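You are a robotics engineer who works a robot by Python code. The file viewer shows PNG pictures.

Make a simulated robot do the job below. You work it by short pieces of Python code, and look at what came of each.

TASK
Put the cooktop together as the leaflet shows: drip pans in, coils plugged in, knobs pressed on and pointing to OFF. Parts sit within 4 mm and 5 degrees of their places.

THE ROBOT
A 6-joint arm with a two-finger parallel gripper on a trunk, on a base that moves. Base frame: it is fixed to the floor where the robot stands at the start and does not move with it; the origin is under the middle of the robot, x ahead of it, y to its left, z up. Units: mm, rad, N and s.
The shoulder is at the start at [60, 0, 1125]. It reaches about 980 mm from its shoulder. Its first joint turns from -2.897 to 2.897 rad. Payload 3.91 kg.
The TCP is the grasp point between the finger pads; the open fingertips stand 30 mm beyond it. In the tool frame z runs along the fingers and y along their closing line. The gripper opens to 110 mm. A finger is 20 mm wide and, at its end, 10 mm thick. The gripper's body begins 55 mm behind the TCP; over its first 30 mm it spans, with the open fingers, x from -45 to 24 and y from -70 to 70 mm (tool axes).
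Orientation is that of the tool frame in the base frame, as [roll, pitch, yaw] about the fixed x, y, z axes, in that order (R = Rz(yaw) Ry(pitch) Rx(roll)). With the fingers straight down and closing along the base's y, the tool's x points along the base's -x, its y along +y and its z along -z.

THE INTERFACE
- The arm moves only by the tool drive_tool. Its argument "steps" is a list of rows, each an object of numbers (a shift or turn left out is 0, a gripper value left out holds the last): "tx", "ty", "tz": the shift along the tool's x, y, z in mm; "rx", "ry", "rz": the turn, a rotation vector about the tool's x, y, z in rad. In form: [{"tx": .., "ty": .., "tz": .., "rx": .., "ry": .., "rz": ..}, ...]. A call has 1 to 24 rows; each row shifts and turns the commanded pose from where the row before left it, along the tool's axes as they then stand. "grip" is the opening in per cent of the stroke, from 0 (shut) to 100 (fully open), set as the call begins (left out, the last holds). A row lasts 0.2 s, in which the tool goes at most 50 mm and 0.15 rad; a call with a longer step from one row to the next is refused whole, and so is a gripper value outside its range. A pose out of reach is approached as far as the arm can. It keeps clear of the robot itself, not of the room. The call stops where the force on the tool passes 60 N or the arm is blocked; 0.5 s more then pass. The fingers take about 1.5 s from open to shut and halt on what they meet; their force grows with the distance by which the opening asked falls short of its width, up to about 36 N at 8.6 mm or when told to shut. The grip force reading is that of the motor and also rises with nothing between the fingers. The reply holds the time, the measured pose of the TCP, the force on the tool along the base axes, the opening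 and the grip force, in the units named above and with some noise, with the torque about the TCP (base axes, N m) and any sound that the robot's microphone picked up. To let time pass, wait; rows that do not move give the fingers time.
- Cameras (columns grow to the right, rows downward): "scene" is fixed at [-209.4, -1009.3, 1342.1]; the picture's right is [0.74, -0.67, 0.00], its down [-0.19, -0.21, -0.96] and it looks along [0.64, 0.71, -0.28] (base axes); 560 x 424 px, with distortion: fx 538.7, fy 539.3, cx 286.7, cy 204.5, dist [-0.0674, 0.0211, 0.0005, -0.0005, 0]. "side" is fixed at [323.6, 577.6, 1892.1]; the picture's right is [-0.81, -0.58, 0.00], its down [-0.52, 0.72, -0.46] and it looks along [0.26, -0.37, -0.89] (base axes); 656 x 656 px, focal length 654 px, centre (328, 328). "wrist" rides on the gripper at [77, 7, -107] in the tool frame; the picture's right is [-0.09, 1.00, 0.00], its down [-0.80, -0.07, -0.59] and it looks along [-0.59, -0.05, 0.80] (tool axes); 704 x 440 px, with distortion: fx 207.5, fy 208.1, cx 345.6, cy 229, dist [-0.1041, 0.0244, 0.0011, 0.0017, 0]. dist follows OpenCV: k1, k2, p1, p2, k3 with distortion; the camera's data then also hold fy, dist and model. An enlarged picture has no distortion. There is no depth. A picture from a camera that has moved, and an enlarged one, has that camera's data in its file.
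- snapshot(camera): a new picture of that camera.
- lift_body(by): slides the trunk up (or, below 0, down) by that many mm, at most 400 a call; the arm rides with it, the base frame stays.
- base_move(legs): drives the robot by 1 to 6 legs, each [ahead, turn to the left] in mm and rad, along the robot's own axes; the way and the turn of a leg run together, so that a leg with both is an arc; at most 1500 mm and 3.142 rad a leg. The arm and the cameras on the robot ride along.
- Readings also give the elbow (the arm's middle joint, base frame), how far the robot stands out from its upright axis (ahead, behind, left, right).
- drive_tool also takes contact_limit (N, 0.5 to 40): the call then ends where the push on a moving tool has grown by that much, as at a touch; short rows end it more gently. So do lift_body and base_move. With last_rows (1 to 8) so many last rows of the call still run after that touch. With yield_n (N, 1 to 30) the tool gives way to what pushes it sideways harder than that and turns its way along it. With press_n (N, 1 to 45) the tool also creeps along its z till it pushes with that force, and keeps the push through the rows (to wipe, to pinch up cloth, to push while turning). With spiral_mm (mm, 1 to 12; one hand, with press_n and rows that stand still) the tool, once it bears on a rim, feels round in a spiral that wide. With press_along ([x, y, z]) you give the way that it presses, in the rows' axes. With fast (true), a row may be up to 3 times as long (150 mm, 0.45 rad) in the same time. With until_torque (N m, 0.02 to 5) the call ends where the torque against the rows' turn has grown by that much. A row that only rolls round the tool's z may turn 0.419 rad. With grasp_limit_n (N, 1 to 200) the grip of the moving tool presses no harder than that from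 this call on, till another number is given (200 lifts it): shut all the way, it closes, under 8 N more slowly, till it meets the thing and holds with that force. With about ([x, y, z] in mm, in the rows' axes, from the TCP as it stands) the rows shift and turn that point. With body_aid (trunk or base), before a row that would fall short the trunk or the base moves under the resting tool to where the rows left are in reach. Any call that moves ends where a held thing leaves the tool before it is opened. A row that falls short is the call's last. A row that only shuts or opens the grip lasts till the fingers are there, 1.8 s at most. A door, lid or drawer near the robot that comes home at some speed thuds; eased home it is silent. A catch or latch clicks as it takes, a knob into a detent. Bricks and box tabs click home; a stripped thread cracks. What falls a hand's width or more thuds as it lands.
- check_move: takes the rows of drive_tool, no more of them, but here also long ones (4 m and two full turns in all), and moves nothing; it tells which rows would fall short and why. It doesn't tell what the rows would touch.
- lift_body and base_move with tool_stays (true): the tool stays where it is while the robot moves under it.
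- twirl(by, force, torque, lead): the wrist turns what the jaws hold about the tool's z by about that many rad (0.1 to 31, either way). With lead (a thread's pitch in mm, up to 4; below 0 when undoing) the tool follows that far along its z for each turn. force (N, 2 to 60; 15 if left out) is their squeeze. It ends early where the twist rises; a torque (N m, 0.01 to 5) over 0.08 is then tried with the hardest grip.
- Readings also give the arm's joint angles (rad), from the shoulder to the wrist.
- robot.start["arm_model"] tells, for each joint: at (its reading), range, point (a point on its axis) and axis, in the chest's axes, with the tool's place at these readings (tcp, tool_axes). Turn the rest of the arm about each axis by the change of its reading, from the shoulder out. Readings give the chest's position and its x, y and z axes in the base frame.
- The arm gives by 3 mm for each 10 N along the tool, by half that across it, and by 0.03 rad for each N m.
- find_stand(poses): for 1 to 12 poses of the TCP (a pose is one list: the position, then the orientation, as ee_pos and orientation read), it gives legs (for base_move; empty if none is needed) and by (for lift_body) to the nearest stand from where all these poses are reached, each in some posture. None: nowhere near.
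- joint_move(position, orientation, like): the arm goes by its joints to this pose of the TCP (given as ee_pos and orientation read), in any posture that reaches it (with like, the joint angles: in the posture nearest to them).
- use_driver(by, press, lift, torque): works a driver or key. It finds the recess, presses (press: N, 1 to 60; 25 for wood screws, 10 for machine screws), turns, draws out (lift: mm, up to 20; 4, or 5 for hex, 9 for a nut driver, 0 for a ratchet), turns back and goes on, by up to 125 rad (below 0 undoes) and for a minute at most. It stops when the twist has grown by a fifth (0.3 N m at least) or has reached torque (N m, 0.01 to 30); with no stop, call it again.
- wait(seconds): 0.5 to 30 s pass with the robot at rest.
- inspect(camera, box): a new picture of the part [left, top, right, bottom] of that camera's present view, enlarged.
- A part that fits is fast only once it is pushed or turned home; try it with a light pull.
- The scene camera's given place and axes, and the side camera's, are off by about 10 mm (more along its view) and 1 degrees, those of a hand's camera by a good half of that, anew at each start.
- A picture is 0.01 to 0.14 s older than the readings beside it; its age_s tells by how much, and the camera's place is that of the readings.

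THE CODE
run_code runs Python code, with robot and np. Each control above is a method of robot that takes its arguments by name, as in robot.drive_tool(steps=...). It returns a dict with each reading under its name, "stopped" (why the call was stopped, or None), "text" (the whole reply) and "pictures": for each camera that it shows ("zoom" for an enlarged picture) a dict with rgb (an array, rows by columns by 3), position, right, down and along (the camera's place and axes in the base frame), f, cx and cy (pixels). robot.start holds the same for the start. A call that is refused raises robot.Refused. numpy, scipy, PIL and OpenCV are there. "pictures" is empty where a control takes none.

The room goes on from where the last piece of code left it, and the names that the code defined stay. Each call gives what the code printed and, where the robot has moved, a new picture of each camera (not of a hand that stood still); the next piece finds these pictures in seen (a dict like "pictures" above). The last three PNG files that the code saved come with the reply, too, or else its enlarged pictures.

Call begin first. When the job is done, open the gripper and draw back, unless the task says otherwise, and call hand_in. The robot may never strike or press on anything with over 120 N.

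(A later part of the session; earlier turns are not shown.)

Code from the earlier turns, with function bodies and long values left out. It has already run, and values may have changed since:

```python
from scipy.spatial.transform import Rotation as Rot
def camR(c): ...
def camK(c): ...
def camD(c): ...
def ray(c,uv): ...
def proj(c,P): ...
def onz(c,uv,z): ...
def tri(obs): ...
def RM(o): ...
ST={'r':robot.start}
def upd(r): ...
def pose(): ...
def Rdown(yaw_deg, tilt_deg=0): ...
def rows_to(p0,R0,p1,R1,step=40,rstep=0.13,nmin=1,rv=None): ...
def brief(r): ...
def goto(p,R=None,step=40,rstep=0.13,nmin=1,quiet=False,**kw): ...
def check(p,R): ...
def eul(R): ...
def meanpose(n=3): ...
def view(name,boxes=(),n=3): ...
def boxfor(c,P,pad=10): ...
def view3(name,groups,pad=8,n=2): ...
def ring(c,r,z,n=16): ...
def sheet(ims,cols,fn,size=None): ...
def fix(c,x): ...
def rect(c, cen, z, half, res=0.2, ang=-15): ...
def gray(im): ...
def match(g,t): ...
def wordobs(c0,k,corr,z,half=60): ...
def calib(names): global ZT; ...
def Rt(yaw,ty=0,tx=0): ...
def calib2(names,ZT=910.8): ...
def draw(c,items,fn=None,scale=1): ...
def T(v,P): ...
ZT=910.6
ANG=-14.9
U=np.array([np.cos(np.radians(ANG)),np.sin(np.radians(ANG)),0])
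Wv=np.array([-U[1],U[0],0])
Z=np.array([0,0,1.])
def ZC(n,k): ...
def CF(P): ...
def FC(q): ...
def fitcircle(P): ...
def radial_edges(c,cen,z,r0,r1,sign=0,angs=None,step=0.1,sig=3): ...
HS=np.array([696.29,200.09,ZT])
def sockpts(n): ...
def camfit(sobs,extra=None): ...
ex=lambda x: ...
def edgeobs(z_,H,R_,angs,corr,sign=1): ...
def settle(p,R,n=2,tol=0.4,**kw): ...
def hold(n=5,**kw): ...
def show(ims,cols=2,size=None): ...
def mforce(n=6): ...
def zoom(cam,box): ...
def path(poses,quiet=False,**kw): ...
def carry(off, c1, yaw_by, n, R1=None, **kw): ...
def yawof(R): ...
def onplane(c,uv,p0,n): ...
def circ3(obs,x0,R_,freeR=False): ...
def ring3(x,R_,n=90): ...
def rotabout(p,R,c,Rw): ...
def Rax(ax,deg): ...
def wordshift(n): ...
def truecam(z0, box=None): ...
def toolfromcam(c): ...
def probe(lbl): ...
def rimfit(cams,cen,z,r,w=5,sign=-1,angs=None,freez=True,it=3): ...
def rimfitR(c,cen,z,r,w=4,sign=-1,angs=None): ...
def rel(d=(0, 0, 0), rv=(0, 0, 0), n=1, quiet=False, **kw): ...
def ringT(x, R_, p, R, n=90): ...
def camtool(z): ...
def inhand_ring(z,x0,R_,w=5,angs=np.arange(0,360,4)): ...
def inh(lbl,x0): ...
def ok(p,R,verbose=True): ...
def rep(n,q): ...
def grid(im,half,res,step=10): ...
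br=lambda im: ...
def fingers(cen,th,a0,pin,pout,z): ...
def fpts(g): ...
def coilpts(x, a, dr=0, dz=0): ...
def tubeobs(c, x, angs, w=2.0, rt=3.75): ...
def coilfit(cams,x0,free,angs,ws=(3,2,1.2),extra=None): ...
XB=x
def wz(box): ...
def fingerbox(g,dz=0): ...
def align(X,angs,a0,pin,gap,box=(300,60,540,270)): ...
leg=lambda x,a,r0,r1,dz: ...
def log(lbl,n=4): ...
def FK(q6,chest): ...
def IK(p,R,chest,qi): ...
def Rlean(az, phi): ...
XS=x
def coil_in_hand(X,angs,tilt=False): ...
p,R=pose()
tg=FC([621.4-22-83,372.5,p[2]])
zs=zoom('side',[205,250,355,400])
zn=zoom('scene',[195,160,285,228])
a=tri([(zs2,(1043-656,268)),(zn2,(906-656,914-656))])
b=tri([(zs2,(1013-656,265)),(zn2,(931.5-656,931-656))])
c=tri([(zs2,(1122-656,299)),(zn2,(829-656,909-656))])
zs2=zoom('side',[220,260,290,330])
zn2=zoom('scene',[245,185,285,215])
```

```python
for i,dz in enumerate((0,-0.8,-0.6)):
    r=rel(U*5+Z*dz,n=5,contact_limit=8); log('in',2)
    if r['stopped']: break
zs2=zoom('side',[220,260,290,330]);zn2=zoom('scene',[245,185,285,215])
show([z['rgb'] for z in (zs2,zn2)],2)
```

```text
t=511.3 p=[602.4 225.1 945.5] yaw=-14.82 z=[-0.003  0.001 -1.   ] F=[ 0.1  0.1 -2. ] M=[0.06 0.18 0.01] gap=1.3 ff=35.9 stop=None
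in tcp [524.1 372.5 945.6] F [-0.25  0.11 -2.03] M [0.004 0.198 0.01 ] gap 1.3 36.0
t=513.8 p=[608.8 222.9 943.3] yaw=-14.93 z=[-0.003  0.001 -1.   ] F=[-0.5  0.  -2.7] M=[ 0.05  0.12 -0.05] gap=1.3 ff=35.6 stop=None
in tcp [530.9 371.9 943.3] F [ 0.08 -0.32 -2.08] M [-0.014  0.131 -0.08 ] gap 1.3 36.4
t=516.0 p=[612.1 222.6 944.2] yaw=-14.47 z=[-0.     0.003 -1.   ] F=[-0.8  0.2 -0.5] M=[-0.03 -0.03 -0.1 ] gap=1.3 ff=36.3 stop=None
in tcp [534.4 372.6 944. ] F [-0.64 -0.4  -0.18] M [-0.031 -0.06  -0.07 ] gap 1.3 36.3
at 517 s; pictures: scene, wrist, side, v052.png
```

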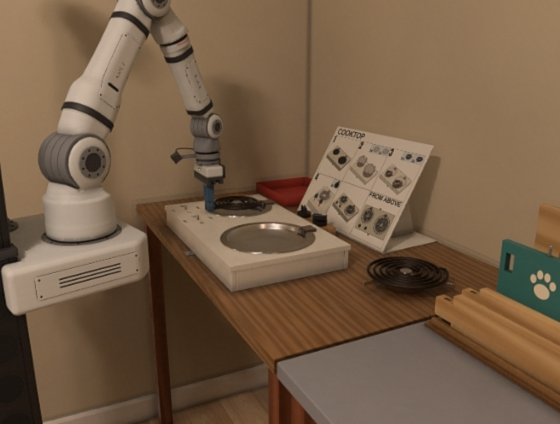

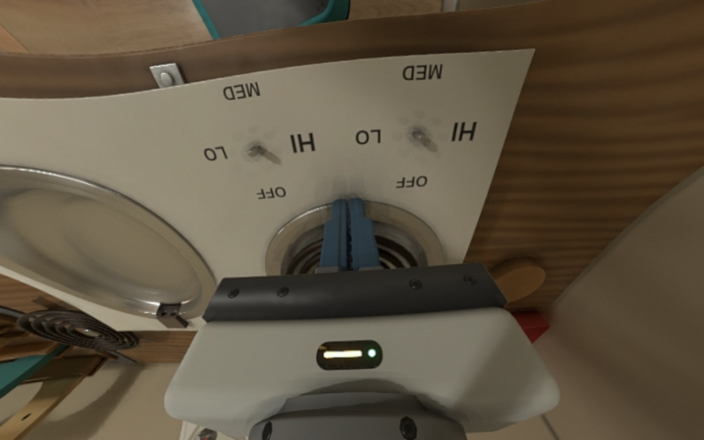

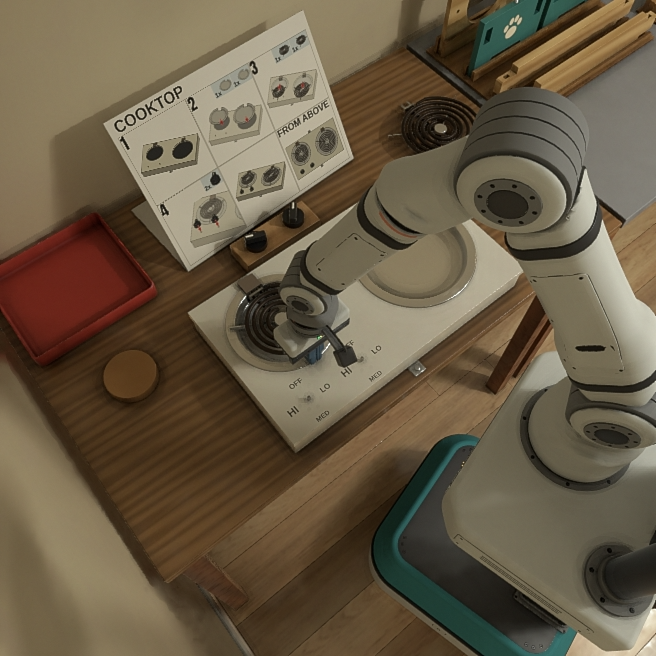

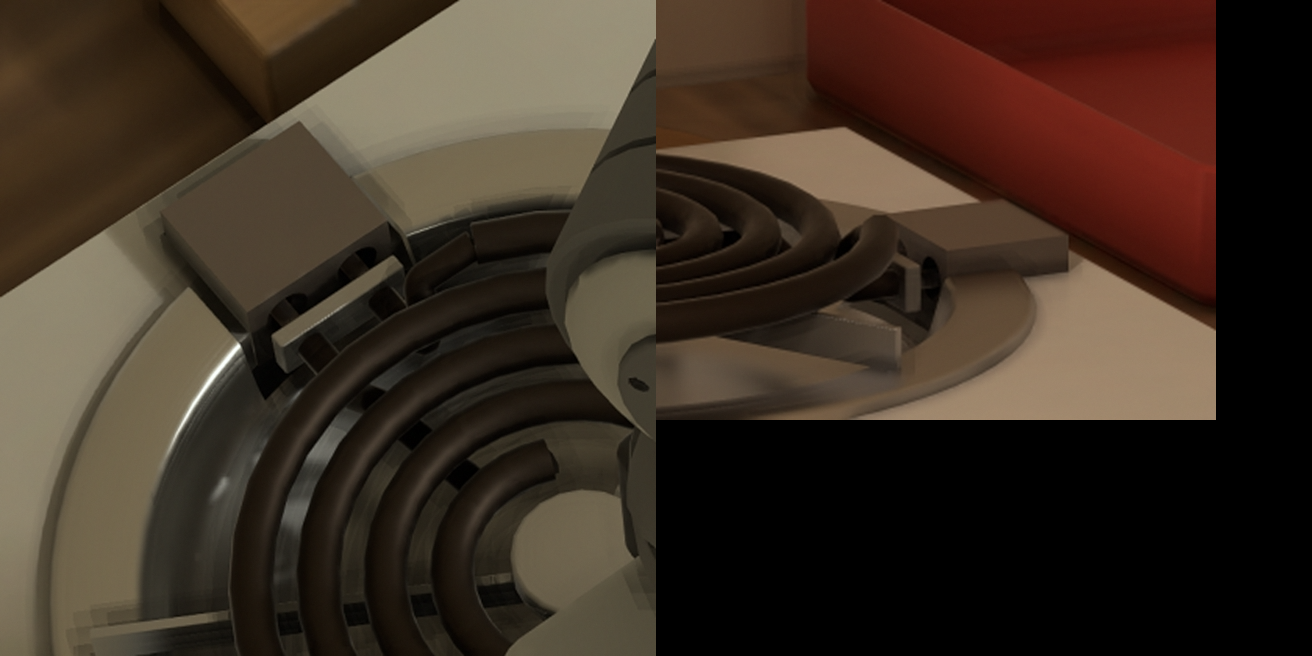

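```python
r=rel(U*4,n=6,contact_limit=10); print(r['text'].split('\n')[-1]); log('in',2)
r=rel(U*5,n=10,contact_limit=10); print(r['text']); log('in',2)
zs2=zoom('side',[220,260,290,330]);zn2=zoom('scene',[245,185,285,215])
show([z['rgb'] for z in (zs2,zn2)],2)
```

```text
t=518.6 p=[617.  221.3 943.4] yaw=-14.59 z=[ 0.002  0.001 -1.   ] F=[ 0.1  0.1 -0.9] M=[-0.07 -0.05 -0.09] gap=1.3 ff=35.9 stop=None
   !! heard: snap
heard: snap
in tcp [539.4 372.5 943.4] F [ 0.08 -1.45 -0.15] M [-0.029 -0.106 -0.09 ] gap 1.3 35.6
t=521.8 p=[617.2 221.3 943.4] yaw=-14.53 z=[-0.005  0.002 -1.   ] F=[-1.1 -2.2  0.8] M=[-0.04  0.11 -0.08] gap=1.3 ff=36.0 stop=stopped in row 9: the force on the tool changed by as much as was asked; the commanded pose now lies on the row's line, as far along as the tool got
time_s: 521.8
ee_pos: [617.2, 221.3, 943.4]
orientation: [3.141, -0.005, 2.888]
force: [-1.1, -2.2, 0.8]
moment: [-0.04, 0.11, -0.08]
finger_gap: 1.3
finger_force: 36.0
joint angles: [-0.264, 0.487, 0.0, 2.18, 0.003, 0.476, 0.517]
elbow: [421.6, 168.7, 1462.3]
joints allow a turn about the tool's z of: [2.443, -3.491]
trunk travel left (down, up): [-550.0, 60.0]
robot x, y, heading: [147.4, 114.0, -0.001]
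stands out: [523.0, 260.0, 263.0, 263.0]
chest position: [148.7, 111.9, 1124.6]
chest axes: [[1.0, 0.0, 0.0001], [0.0, 1.0, 0.0002], [-0.0001, -0.0002, 1.0]]
stopped in row 9: the force on the tool changed by as much as was asked; the commanded pose now lies on the row's line, as far along as the tool got
in tcp [539.5 372.6 943.4] F [-1.11 -2.71  0.51] M [-0.08   0.108 -0.115] gap 1.3 36.3
at 523 s; pictures: scene, wrist, side, v053.png
```

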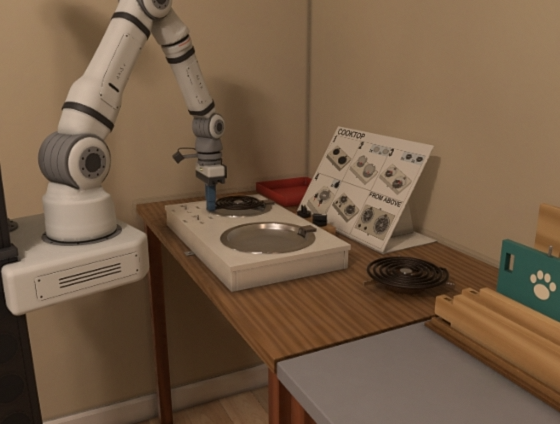

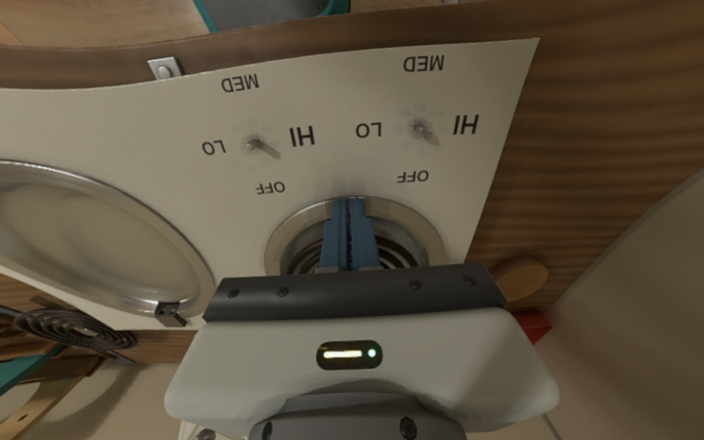

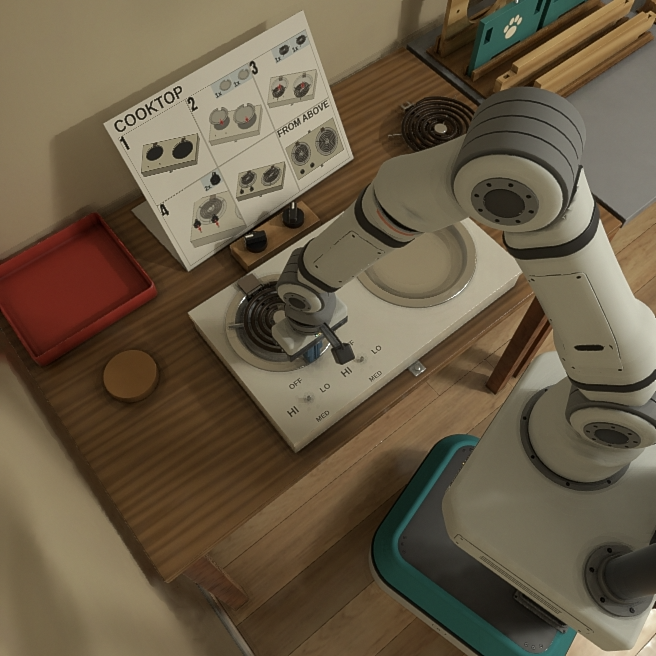

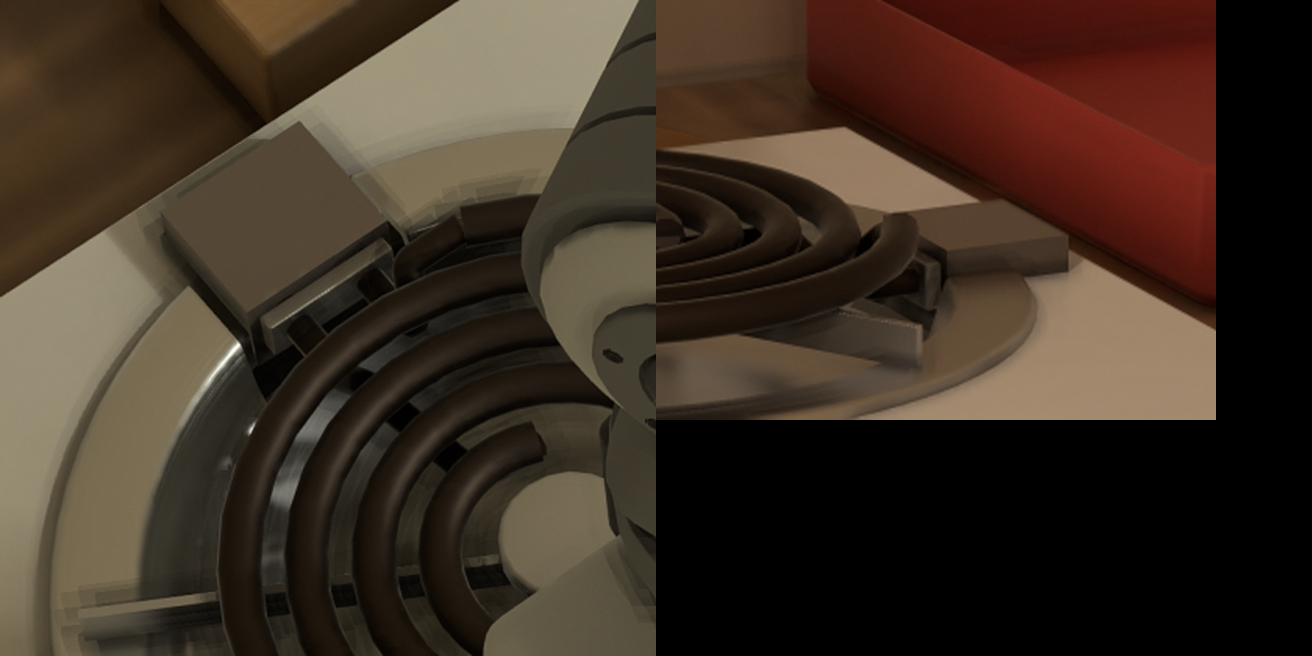

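```python
r=rel(-U*3,n=8,contact_limit=4); log('pull',2)
hold(5,grip=12)
rel(Z*40,n=6)
goto(HS+U*30+Z*120,Rdown(-15),grip=100)
v=view3('hS3',[ring(HS,105,ZT+8),ring(HS+U*80,30,ZT+5)])
c=ZC('hS3',0)
X0=XS.copy();X0[:3]=HS+Z*15
x,e_,n=coilfit([c],X0,[0,1,2],np.arange(400,1400,5.));print(CF(x[:3]),CF(HS),e_,n)
show([draw(c,[(ring(HS,93.7,ZT+1.5,60),'red','p')]),v['zooms'][1]['rgb']],2)
```

```text
t=524.3 p=[617.2 221.3 943.5] yaw=-14.53 z=[-0.005  0.002 -1.   ] F=[-0.6 -0.2 -2.1] M=[-0.01  0.09 -0.09] gap=1.3 ff=35.9 stop=stopped in row 5: the force on the tool changed by as much as was asked; the commanded pose now lies on the row's line, as far along as the tool got
pull tcp [539.6 372.5 943.5] F [-0.24 -0.48 -2.32] M [-0.02   0.114 -0.1  ] gap 1.3 36.0
t=527.3 p=[616.3 221.  943.3] yaw=-14.53 z=[-0.004  0.004 -1.   ] F=[ 0.2 -0.5  1.2] M=[-0.03 -0.03 -0.01] gap=13.3 ff=0.2 stop=None
t=528.9 p=[615.6 222.4 984.1] yaw=-14.53 z=[-0.004  0.004 -1.   ] F=[ 0.5 -0.1  0.8] M=[ 0.   -0.02  0.  ] gap=13.3 ff=0.1 stop=None
t=530.6 p=[ 726.5  191.9 1031.9] yaw=-14.99 z=[-0.001 -0.003 -1.   ] F=[-1.2 -0.1 -0.7] M=[-0.01  0.   -0.03] gap=109.5 ff=0.1 stop=None
[621.628 372.536 925.778] [621.428 372.401 910.6  ] 0.09986773354854969 120
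at 532 s; pictures: scene, wrist, side, v054.png
```

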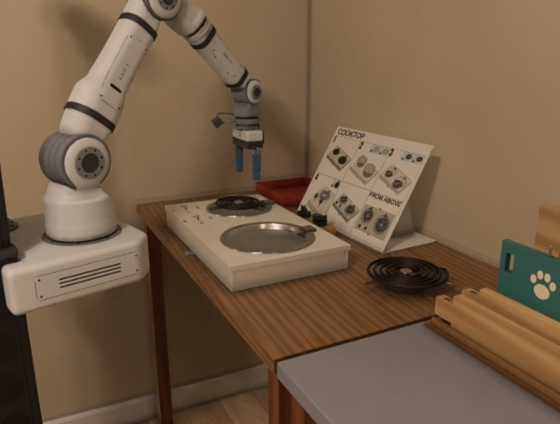

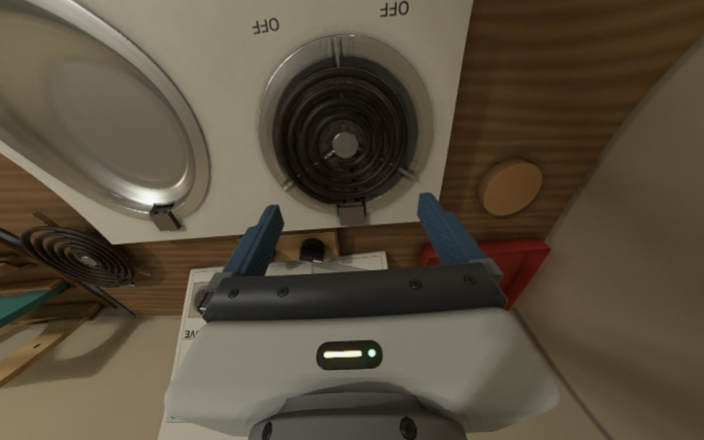

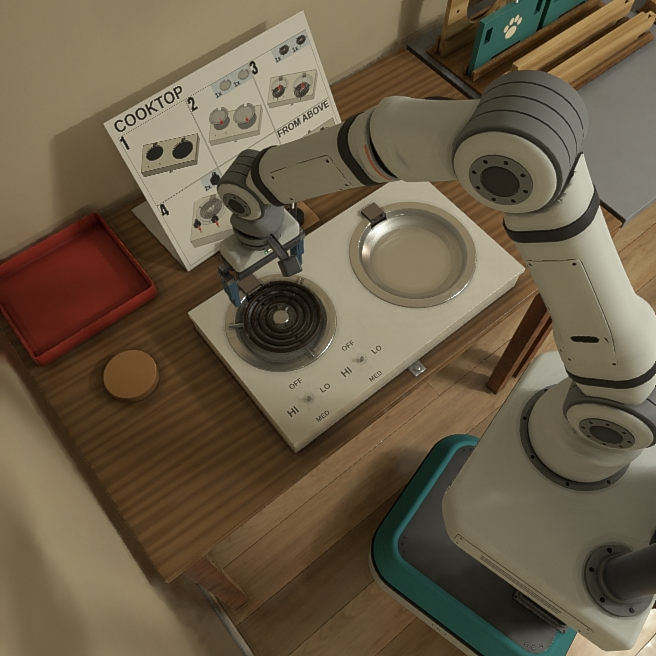

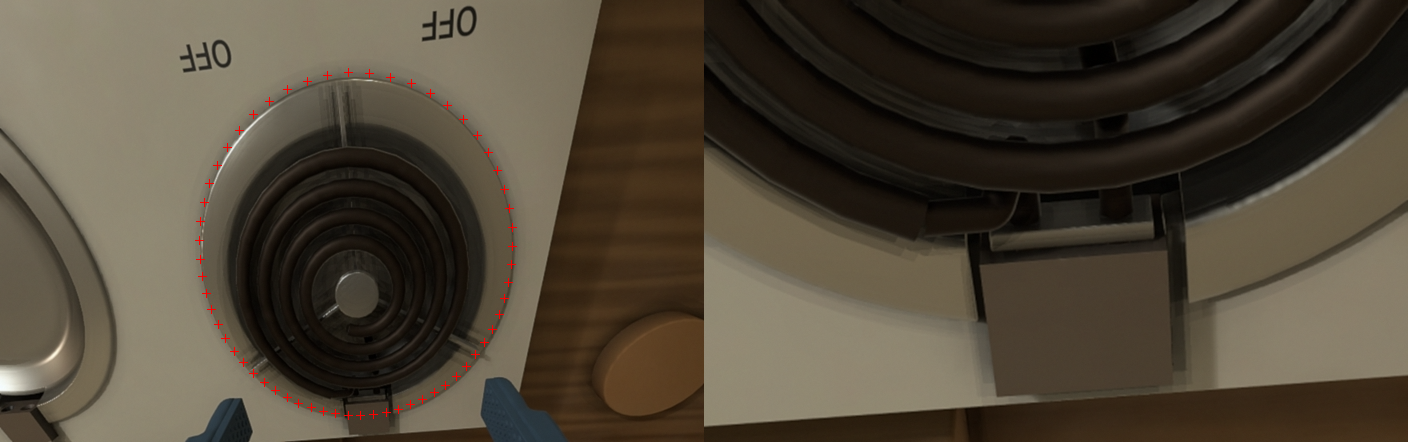

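```python
goto((560,100,1130),Rdown(-15),grip=14)
r=upd(robot.base_move(legs=[[0,-0.9],[-238,0],[0,0.9]]));brief(r);print(r['robot x, y, heading'])
goto((500,-100,1080),Rdown(-100))
print(ST['r']['joint angles'])
goto((520,-200,1060),Rdown(-170))
goto((520,-200,1060),Rdown(-195))
print(ST['r']['joint angles'])
c=wz([200,20,520,260])
show([c['rgb']],1)
```

```text
t=533.2 p=[ 558.5   99.3 1129.3] yaw=-14.81 z=[ 0.007  0.004 -1.   ] F=[ 0.2 -0.2 -0.2] M=[0.05 0.02 0.02] gap=15.7 ff=0.1 stop=None
t=540.3 p=[ 411.2  266.7 1127.8] yaw=-15.73 z=[ 0.001  0.002 -1.   ] F=[-0.2 -0.6 -0.7] M=[ 0.03  0.   -0.03] gap=15.7 ff=0.0 stop=None
[3.5, 283.5, -0.013]
t=543.2 p=[ 498.1  -97.7 1079.5] yaw=-100.02 z=[-0.001 -0.003 -1.   ] F=[ 0.1 -0.1  0. ] M=[-0.04  0.01  0.  ] gap=15.7 ff=0.1 stop=None
[0.702, 0.56, 0.0, 1.553, -0.002, 1.028, 1.031]
t=545.6 p=[ 521.6 -200.1 1062.4] yaw=-170.03 z=[ 0.002  0.001 -1.   ] F=[-0.2  0.2 -0.9] M=[-0.01  0.   -0.03] gap=15.7 ff=0.1 stop=None
t=546.7 p=[ 519.3 -201.5 1058.5] yaw=165.10 z=[ 0.001  0.004 -1.   ] F=[-0.6 -0.4 -0.2] M=[ 0.01 -0.04  0.01] gap=15.7 ff=0.0 stop=None
[0.799, 0.801, 0.0, 1.182, 0.003, 1.164, 2.587]
at 547 s; pictures: scene, wrist, side, v055.png
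```

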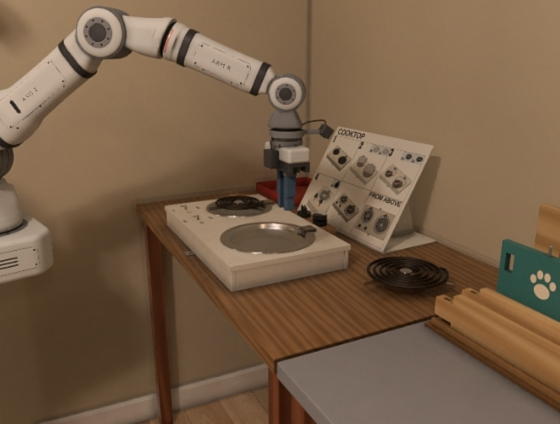

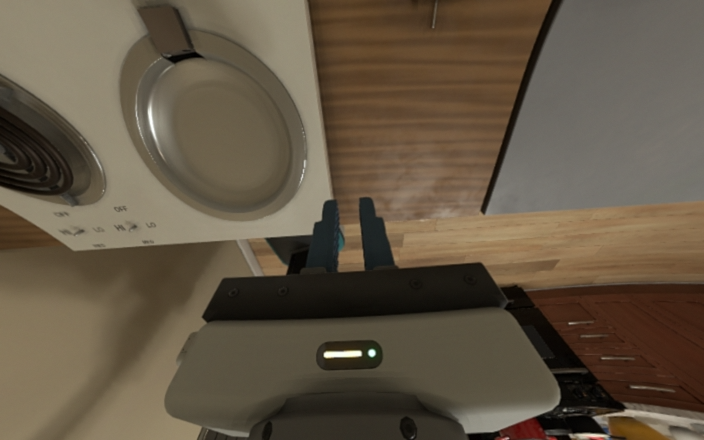

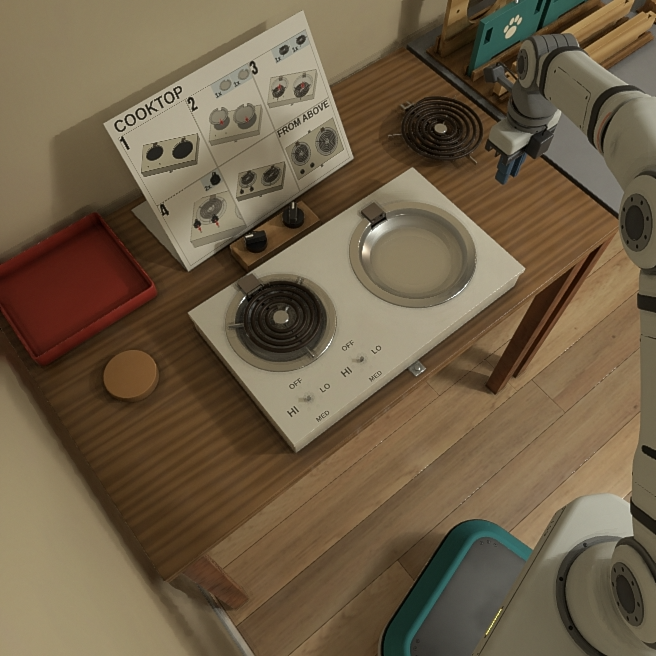

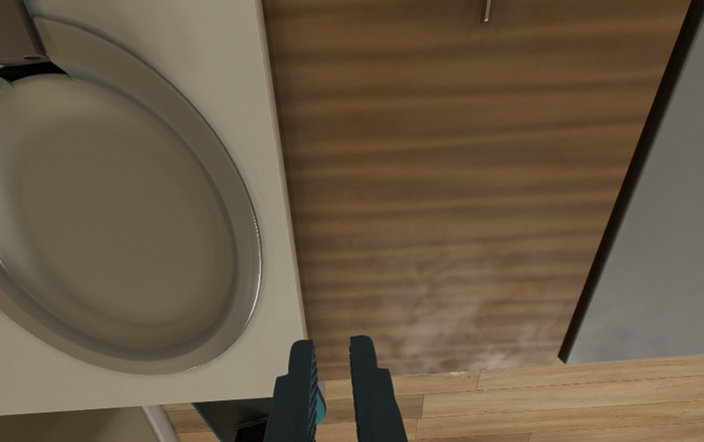

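```python
XB[:3]=[723.5,-364.2,883.3]
RG=Rlean(np.degrees(XB[3]),60); eB=np.array([np.cos(XB[3]),np.sin(XB[3]),0])
G=XB[:3]-eB*108.9-Z*5.6
H1=G-RG[:,2]*40+Z*90
if ok(H1,RG):
    goto(H1,RG,nmin=10); print(ST['r']['joint angles'])
    if ok(G,RG):
        goto(G-RG[:,2]*40+Z*5,RG,step=20); print(ST['r']['joint angles'])
        c=wz([230,40,470,240])
        x,e_,n=coilfit([c],XB,[0,1,2],np.arange(700,1760,5.),ws=(6,4,2,1.2));print(x,e_,n)
        show([draw(c,[(coilpts(x,np.arange(0,1780,10.)),'red','l'),(leg(x,180,108,108,-3.5),'yellow','p'),(leg(x,60,108,108,-3.5),'yellow','p'),(leg(x,-60,108,108,-3.5),'yellow','p')])],1,size=1100)
```

```text
t=549.1 p=[ 585.2 -326.6  988.2] yaw=164.40 z=[ 0.832 -0.235 -0.503] F=[ 0.3 -0.6 -0.7] M=[-0.01  0.   -0.01] gap=15.7 ff=0.1 stop=None
[0.993, 1.012, 0.0, 1.272, 1.646, 0.616, 1.051]
t=550.4 p=[ 586.4 -324.7  901. ] yaw=164.26 z=[ 0.833 -0.234 -0.501] F=[ 0.8 -0.4  0.4] M=[ 0.   -0.01 -0.04] gap=15.7 ff=0.0 stop=None
[0.991, 1.162, 0.0, 1.229, 1.792, 0.637, 0.878]
[ 723.554 -364.098  883.135   -0.272    0.       0.      21.7     13.42 ] 0.11984327409133036 176
at 550 s; pictures: scene, wrist, side, v056.png
```

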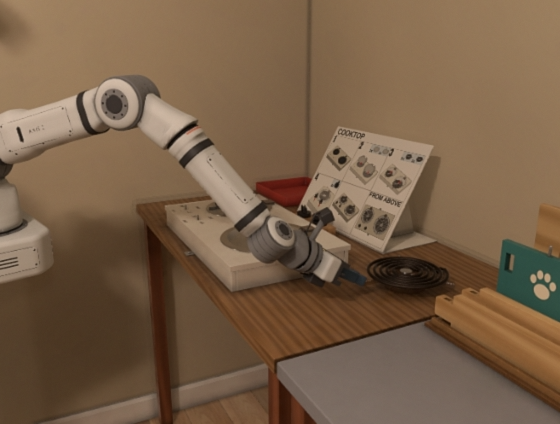

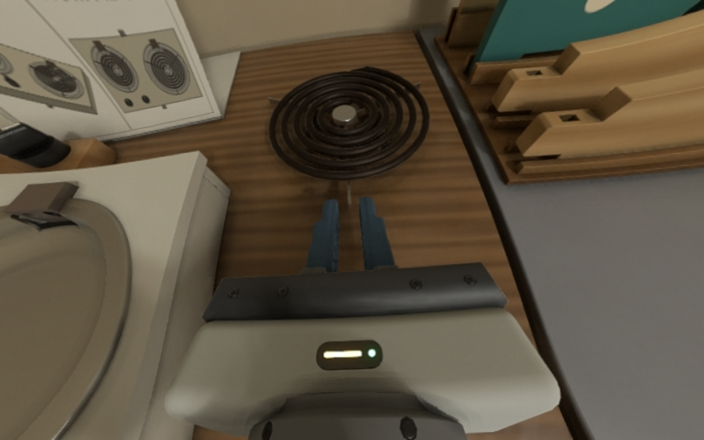

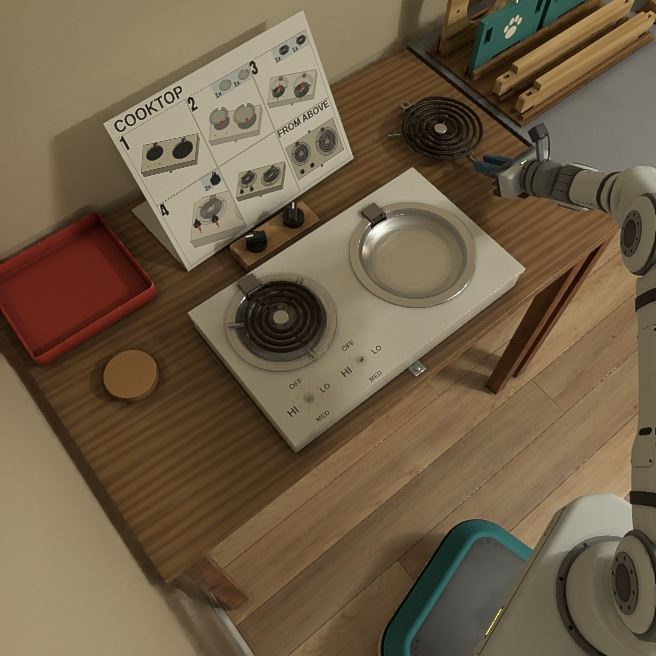

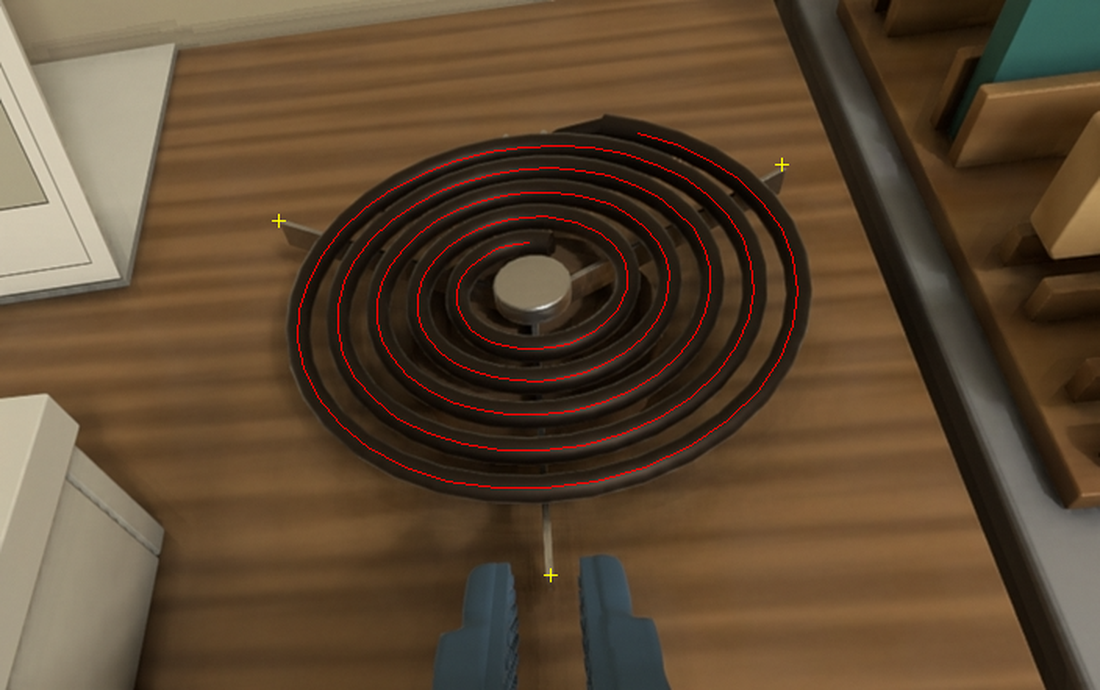

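```python
XB[:3]=x[:3]
G=XB[:3]-eB*108.9-Z*5.6
p,R=pose()
d=G-R[:,0]*1.0-R[:,2]*25-p
rel(d,n=5,contact_limit=3)
def cB():
    c=wz([230,40,470,240]); p,R=pose()
    x,e_,n=coilfit([c],XB,[0,1,2,4,5],np.arange(500,1760,5.),ws=(4,2,1.2)); XB[:]=x
    Rc=(Rot.from_rotvec([x[4],x[5],0])*Rot.from_euler('z',x[3])).as_matrix()
    P=x[:3]+Rc@[-91.5,0,-3.5]; n_=Rc[:,2]
    print('P in tool',R.T@(P-p),'coil tilt u,w',np.degrees([n_@U,n_@Wv]),'rel angle',round(np.degrees(np.arccos(-n_@R[:,2])),2),round(e_,2),n); return c
cB()
p,R=pose()
rel(R[:,2]*25,n=16,contact_limit=2.5)
c=cB()
zn=zoom('scene',[335,240,455,330])
show([c['rgb'],zn['rgb']],2)
```

```text
t=551.9 p=[ 595.9 -329.9  890.5] yaw=164.24 z=[ 0.833 -0.234 -0.501] F=[0.3 0.2 0.2] M=[-0.01 -0.03  0.02] gap=15.7 ff=0.1 stop=None
P in tool [10.784 -1.127 38.989] coil tilt u,w [ 0.154 -0.033] rel angle 60.09 0.12 202
t=555.6 p=[ 618.7 -335.2  876.7] yaw=164.26 z=[ 0.833 -0.234 -0.501] F=[ 0.1 -0.6 -0.3] M=[0.01 0.   0.01] gap=15.7 ff=0.1 stop=None
P in tool [10.934 -0.599 13.685] coil tilt u,w [0.213 0.013] rel angle 60.14 0.12 203
at 556 s; pictures: scene, wrist, side, v057.png
```

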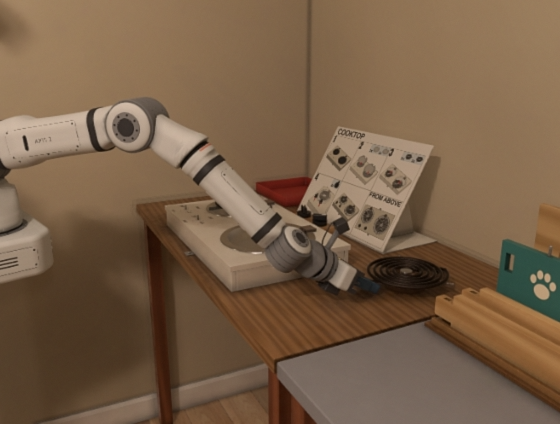

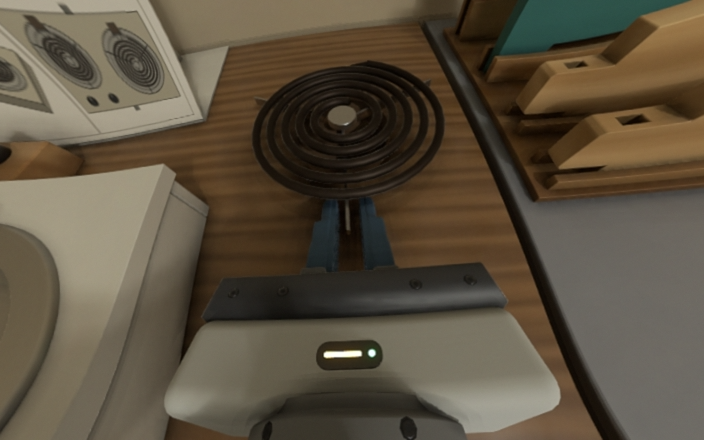

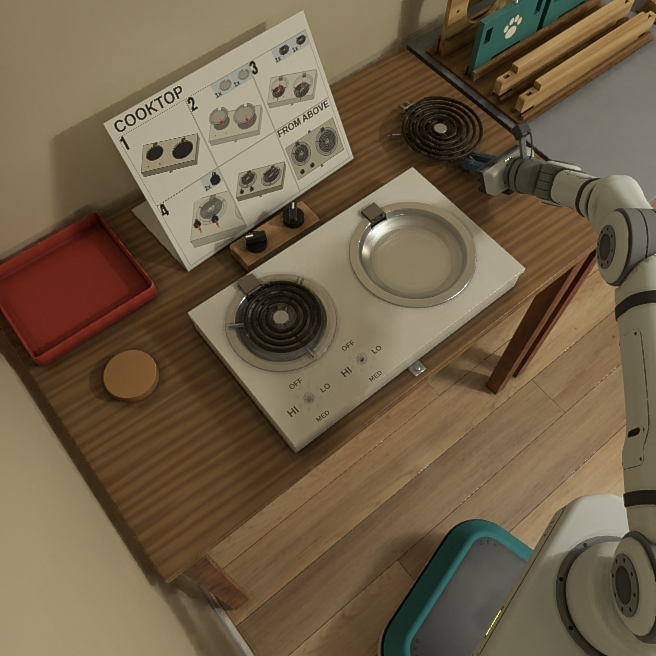

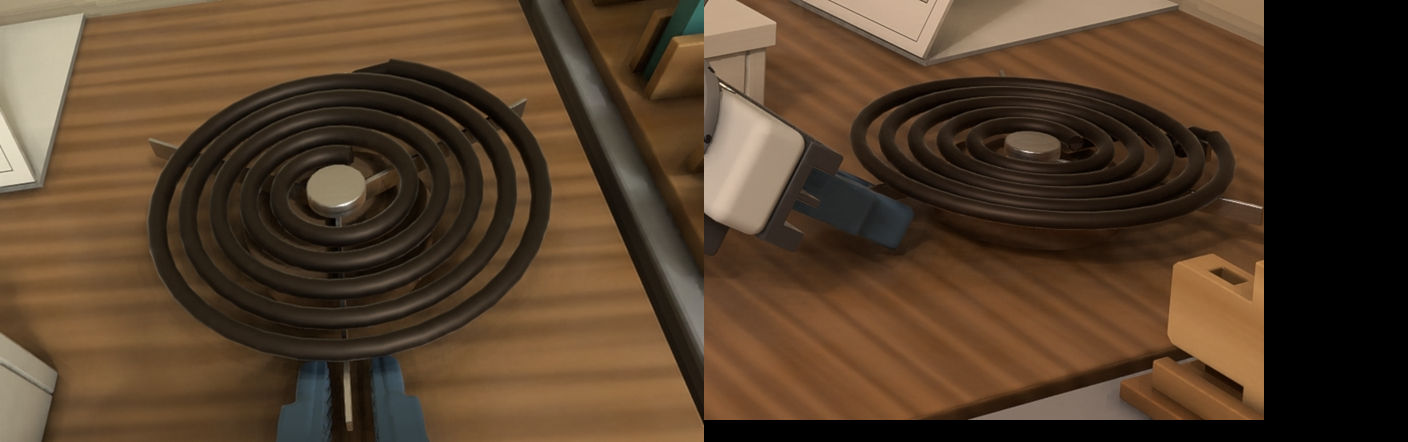

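```python
p,R=pose()
rel(Z*3.2+R[:,2]*1.5-R[:,1]*0.5,n=4)
cB()
hold(7,grip=0); log('closed',2); cB()
for i in range(4):
    r=rel(Z*3,n=3,quiet=True); log('up',3); c=cB()
zn=zoom('scene',[335,240,455,330])
show([c['rgb'],zn['rgb']],2)
```

```text
t=556.6 p=[ 617.4 -335.1  881.1] yaw=164.26 z=[ 0.833 -0.234 -0.501] F=[-0.9  0.3  0.1] M=[-0.02  0.    0.04] gap=15.7 ff=0.1 stop=None
P in tool [10.894 -0.648 13.585] coil tilt u,w [ 1.551 -0.05 ] rel angle 61.48 0.11 196
t=558.6 p=[ 617.6 -335.1  880.7] yaw=164.26 z=[ 0.833 -0.234 -0.502] F=[-0.5  1.2  0.3] M=[-0.04  0.03  0.06] gap=1.8 ff=36.4 stop=None
closed tcp [ 683.  -165.   880.6] F [0.   0.42 0.14] M [-0.006 -0.017  0.05 ] gap 1.8 36.2
P in tool [11.301 -0.043 13.964] coil tilt u,w [ 1.296 -0.005] rel angle 61.28 0.11 200
up tcp [ 685.1 -164.4  882.1] F [ 0.01 -0.07 -2.26] M [-0.01   0.335 -0.013] gap 1.8 36.1
P in tool [11.289  0.138 13.941] coil tilt u,w [ 2.234 -0.05 ] rel angle 61.54 0.11 196
up tcp [ 685.4 -162.6  884.3] F [ 0.01  0.   -3.58] M [ 0.011  0.424 -0.007] gap 1.8 36.0
P in tool [11.226  0.034 14.   ] coil tilt u,w [ 2.887 -0.13 ] rel angle 62.19 0.1 194
up tcp [ 684.1 -164.7  888.1] F [ 0.1  -0.13 -3.36] M [0.017 0.415 0.007] gap 1.8 35.8
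P in tool [12.799  0.106 12.85 ] coil tilt u,w [ 4.454 -0.361] rel angle 64.57 0.24 131
up tcp [ 684.3 -165.   893.1] F [-0.12  0.15 -3.64] M [-0.009  0.398  0.01 ] gap 1.8 36.1
P in tool [14.083  0.095 12.451] coil tilt u,w [ 6.674 -0.409] rel angle 66.8 0.4 136
at 570 s; pictures: scene, wrist, side, v058.png
```

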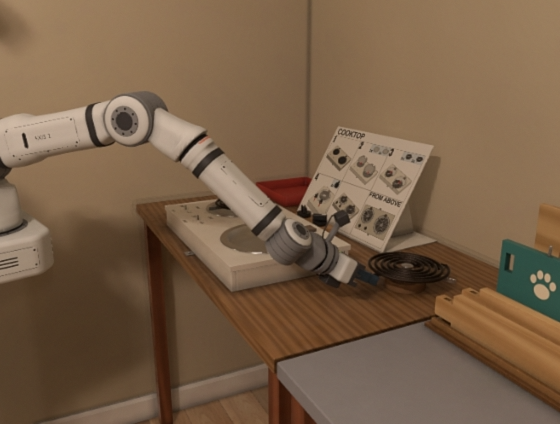

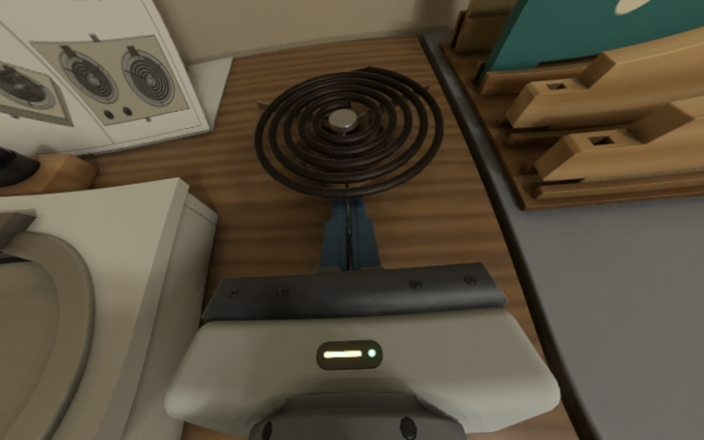

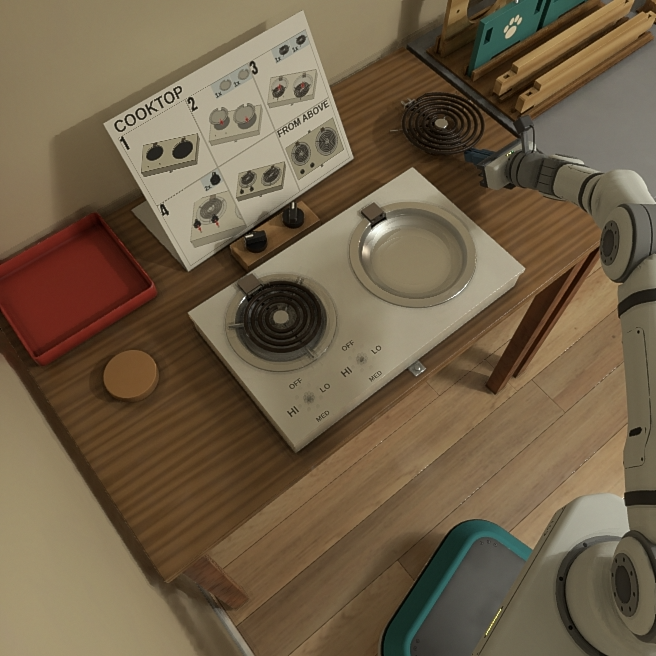

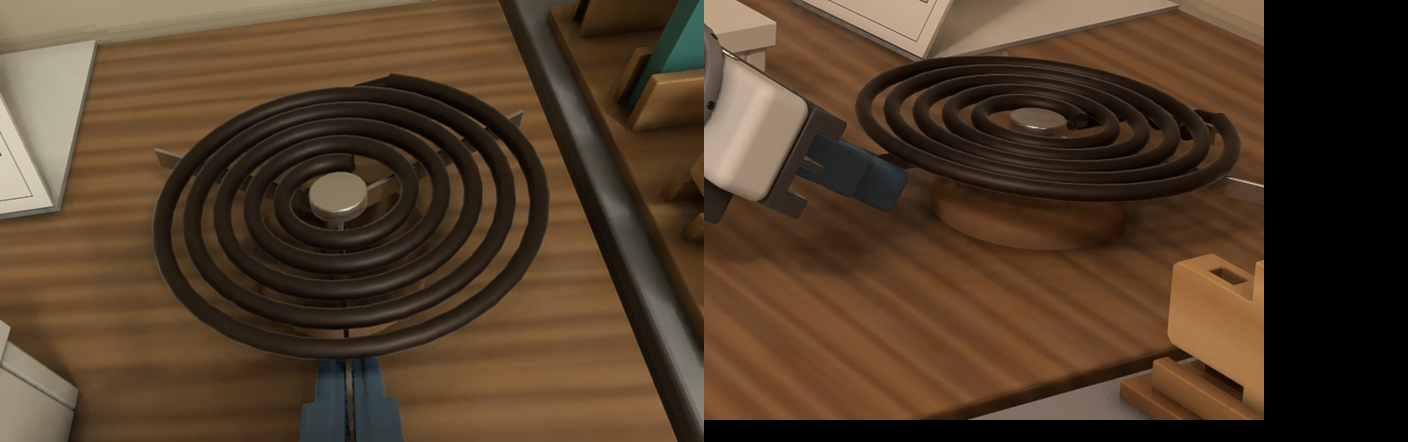

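```python
def x_to_T(x): return x[:3].copy(),(Rot.from_rotvec([x[4],x[5],0])*Rot.from_euler('z',x[3])).as_matrix()
def T_to_x(pc,Rc,x0):
    x=x0.copy();x[:3]=pc;n=Rc[:,2];ax=np.cross(Z,n);s=np.linalg.norm(ax);rv=ax/s*np.arcsin(s) if s>1e-9 else ax
    Rz_=Rot.from_rotvec(-rv).as_matrix()@Rc; x[3]=np.arctan2(Rz_[1,0],Rz_[0,0]);x[4:6]=rv[:2];return x
a=np.radians(62.3)
Rct=np.array([[np.cos(a),0,np.sin(a)],[0,-1,0],[np.sin(a),0,-np.cos(a)]]).T
Rct=np.array([[np.cos(a),0,np.sin(a)],[0,-1,0],[np.sin(a),0,-np.cos(a)]]).T
HAND={'R':Rct,'p':np.array([11.2,0,14])-Rct@[-91.5,0,-3.5]}
def cH(verbose=True):
    c=wz([230,40,470,240]); p,R=pose()
    x0=T_to_x(p+R@HAND['p'],R@HAND['R'],XB)
    x,e_,n=coilfit([c],x0,[0,1,2,4,5],np.arange(500,1760,5.),ws=(3,2,1.2))
    pc,Rc=x_to_T(x); HAND['p']=R.T@(pc-p);HAND['R']=R.T@Rc
    P=pc+Rc@[-91.5,0,-3.5]; n_=Rc[:,2]
    print('centre',np.round(CF(pc),1),'P in tool',np.round(R.T@(P-p),2),'tilt u,w',np.round(np.degrees([n_@U,n_@Wv]),2),'rel',round(np.degrees(np.arccos(-n_@R[:,2])),2),round(e_,2),n); return c,x
c,x=cH(); log('wait',10); c,x=cH()
```

```text
centre [ 793.7 -166.6  895.7] P in tool [11.18 -0.33 14.16] tilt u,w [ 2.22 -0.07] rel 62.33 0.11 206
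wait tcp [ 684.3 -165.   893.1] F [-0.02 -0.06 -3.5 ] M [-0.     0.397 -0.003] gap 1.8 36.1
centre [ 793.7 -166.6  895.6] P in tool [11.21 -0.33 14.11] tilt u,w [ 2.3  -0.04] rel 62.4 0.11 214
at 575 s; pictures: scene, wrist, side, 983_zoom.png, 994_zoom.png
```

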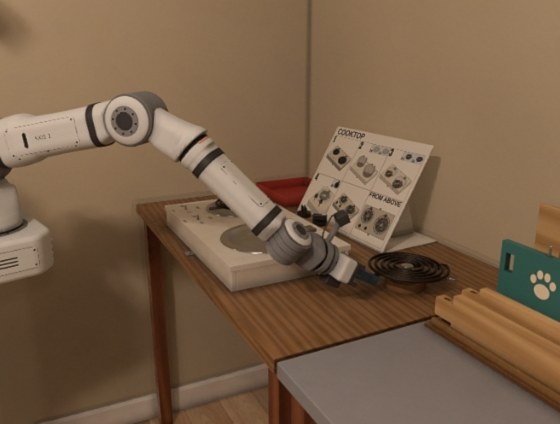

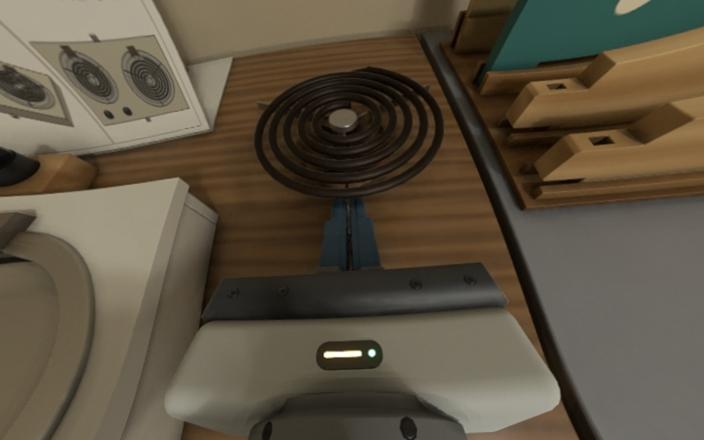

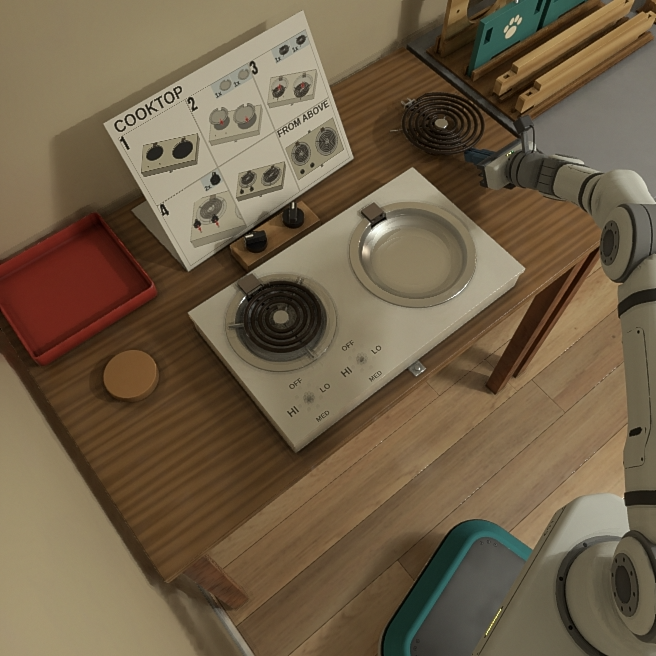

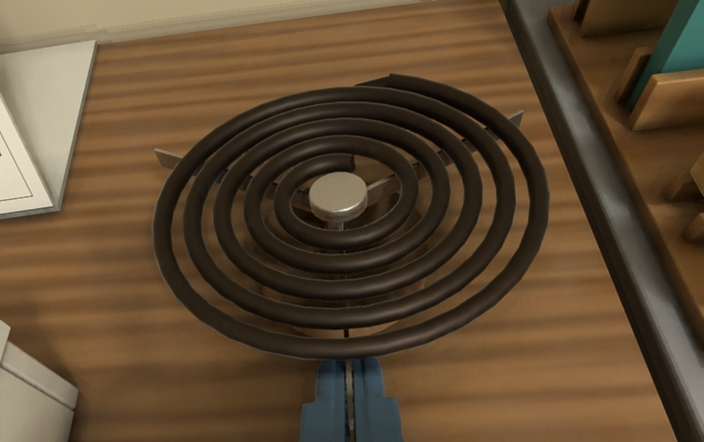

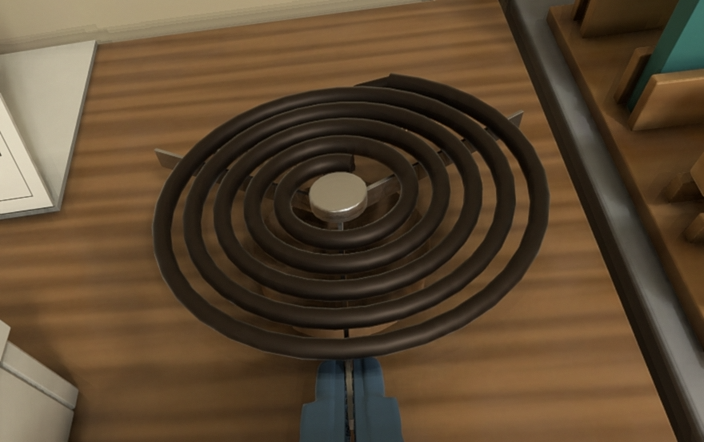

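```python
p,R=pose(); off=HAND['p'].copy()
carry(off,p+R@off+Z*68-U*5,0,16)
cH()
p,R=pose(); cen=p+R@off
tg=FC([565.0,102.4,cen[2]])
x=T_to_x(cen,R@HAND['R'],XB); dy=ANG-np.degrees(x[3]); print(dy)
if ok(tg-R@off,R):
    carry(off,tg,dy,36)
    print(ST['r']['joint angles'])
    c,x=cH()
    zs=zoom('side',[335,175,485,325]); zn=zoom('scene',[205,170,335,268])
    show([c['rgb'],zn['rgb'],zs['rgb']],2)
```

```text
t=578.5 p=[ 613.3 -332.4  960.1] yaw=164.18 z=[ 0.834 -0.235 -0.498] F=[ 0.6 -0.7 -4.1] M=[0.07 0.41 0.03] gap=1.8 ff=36.6 stop=None
centre [ 787.9 -164.9  962.5] P in tool [11.04 -0.35 14.58] tilt u,w [ 2.13 -0.22] rel 62.24 0.08 204
0.9192065594966614
t=586.6 p=[466.8 -19.8 961.2] yaw=165.12 z=[ 0.837 -0.222 -0.5  ] F=[-0.2 -0.1 -3.5] M=[ 0.1   0.38 -0.01] gap=1.8 ff=35.8 stop=None
[0.819, 0.628, 0.0, 2.391, 2.525, 0.946, 0.082]
centre [566.  101.3 962.7] P in tool [10.92 -0.33 14.74] tilt u,w [ 2.54 -0.13] rel 62.53 0.08 211
at 587 s; pictures: scene, wrist, side, v059.png
```

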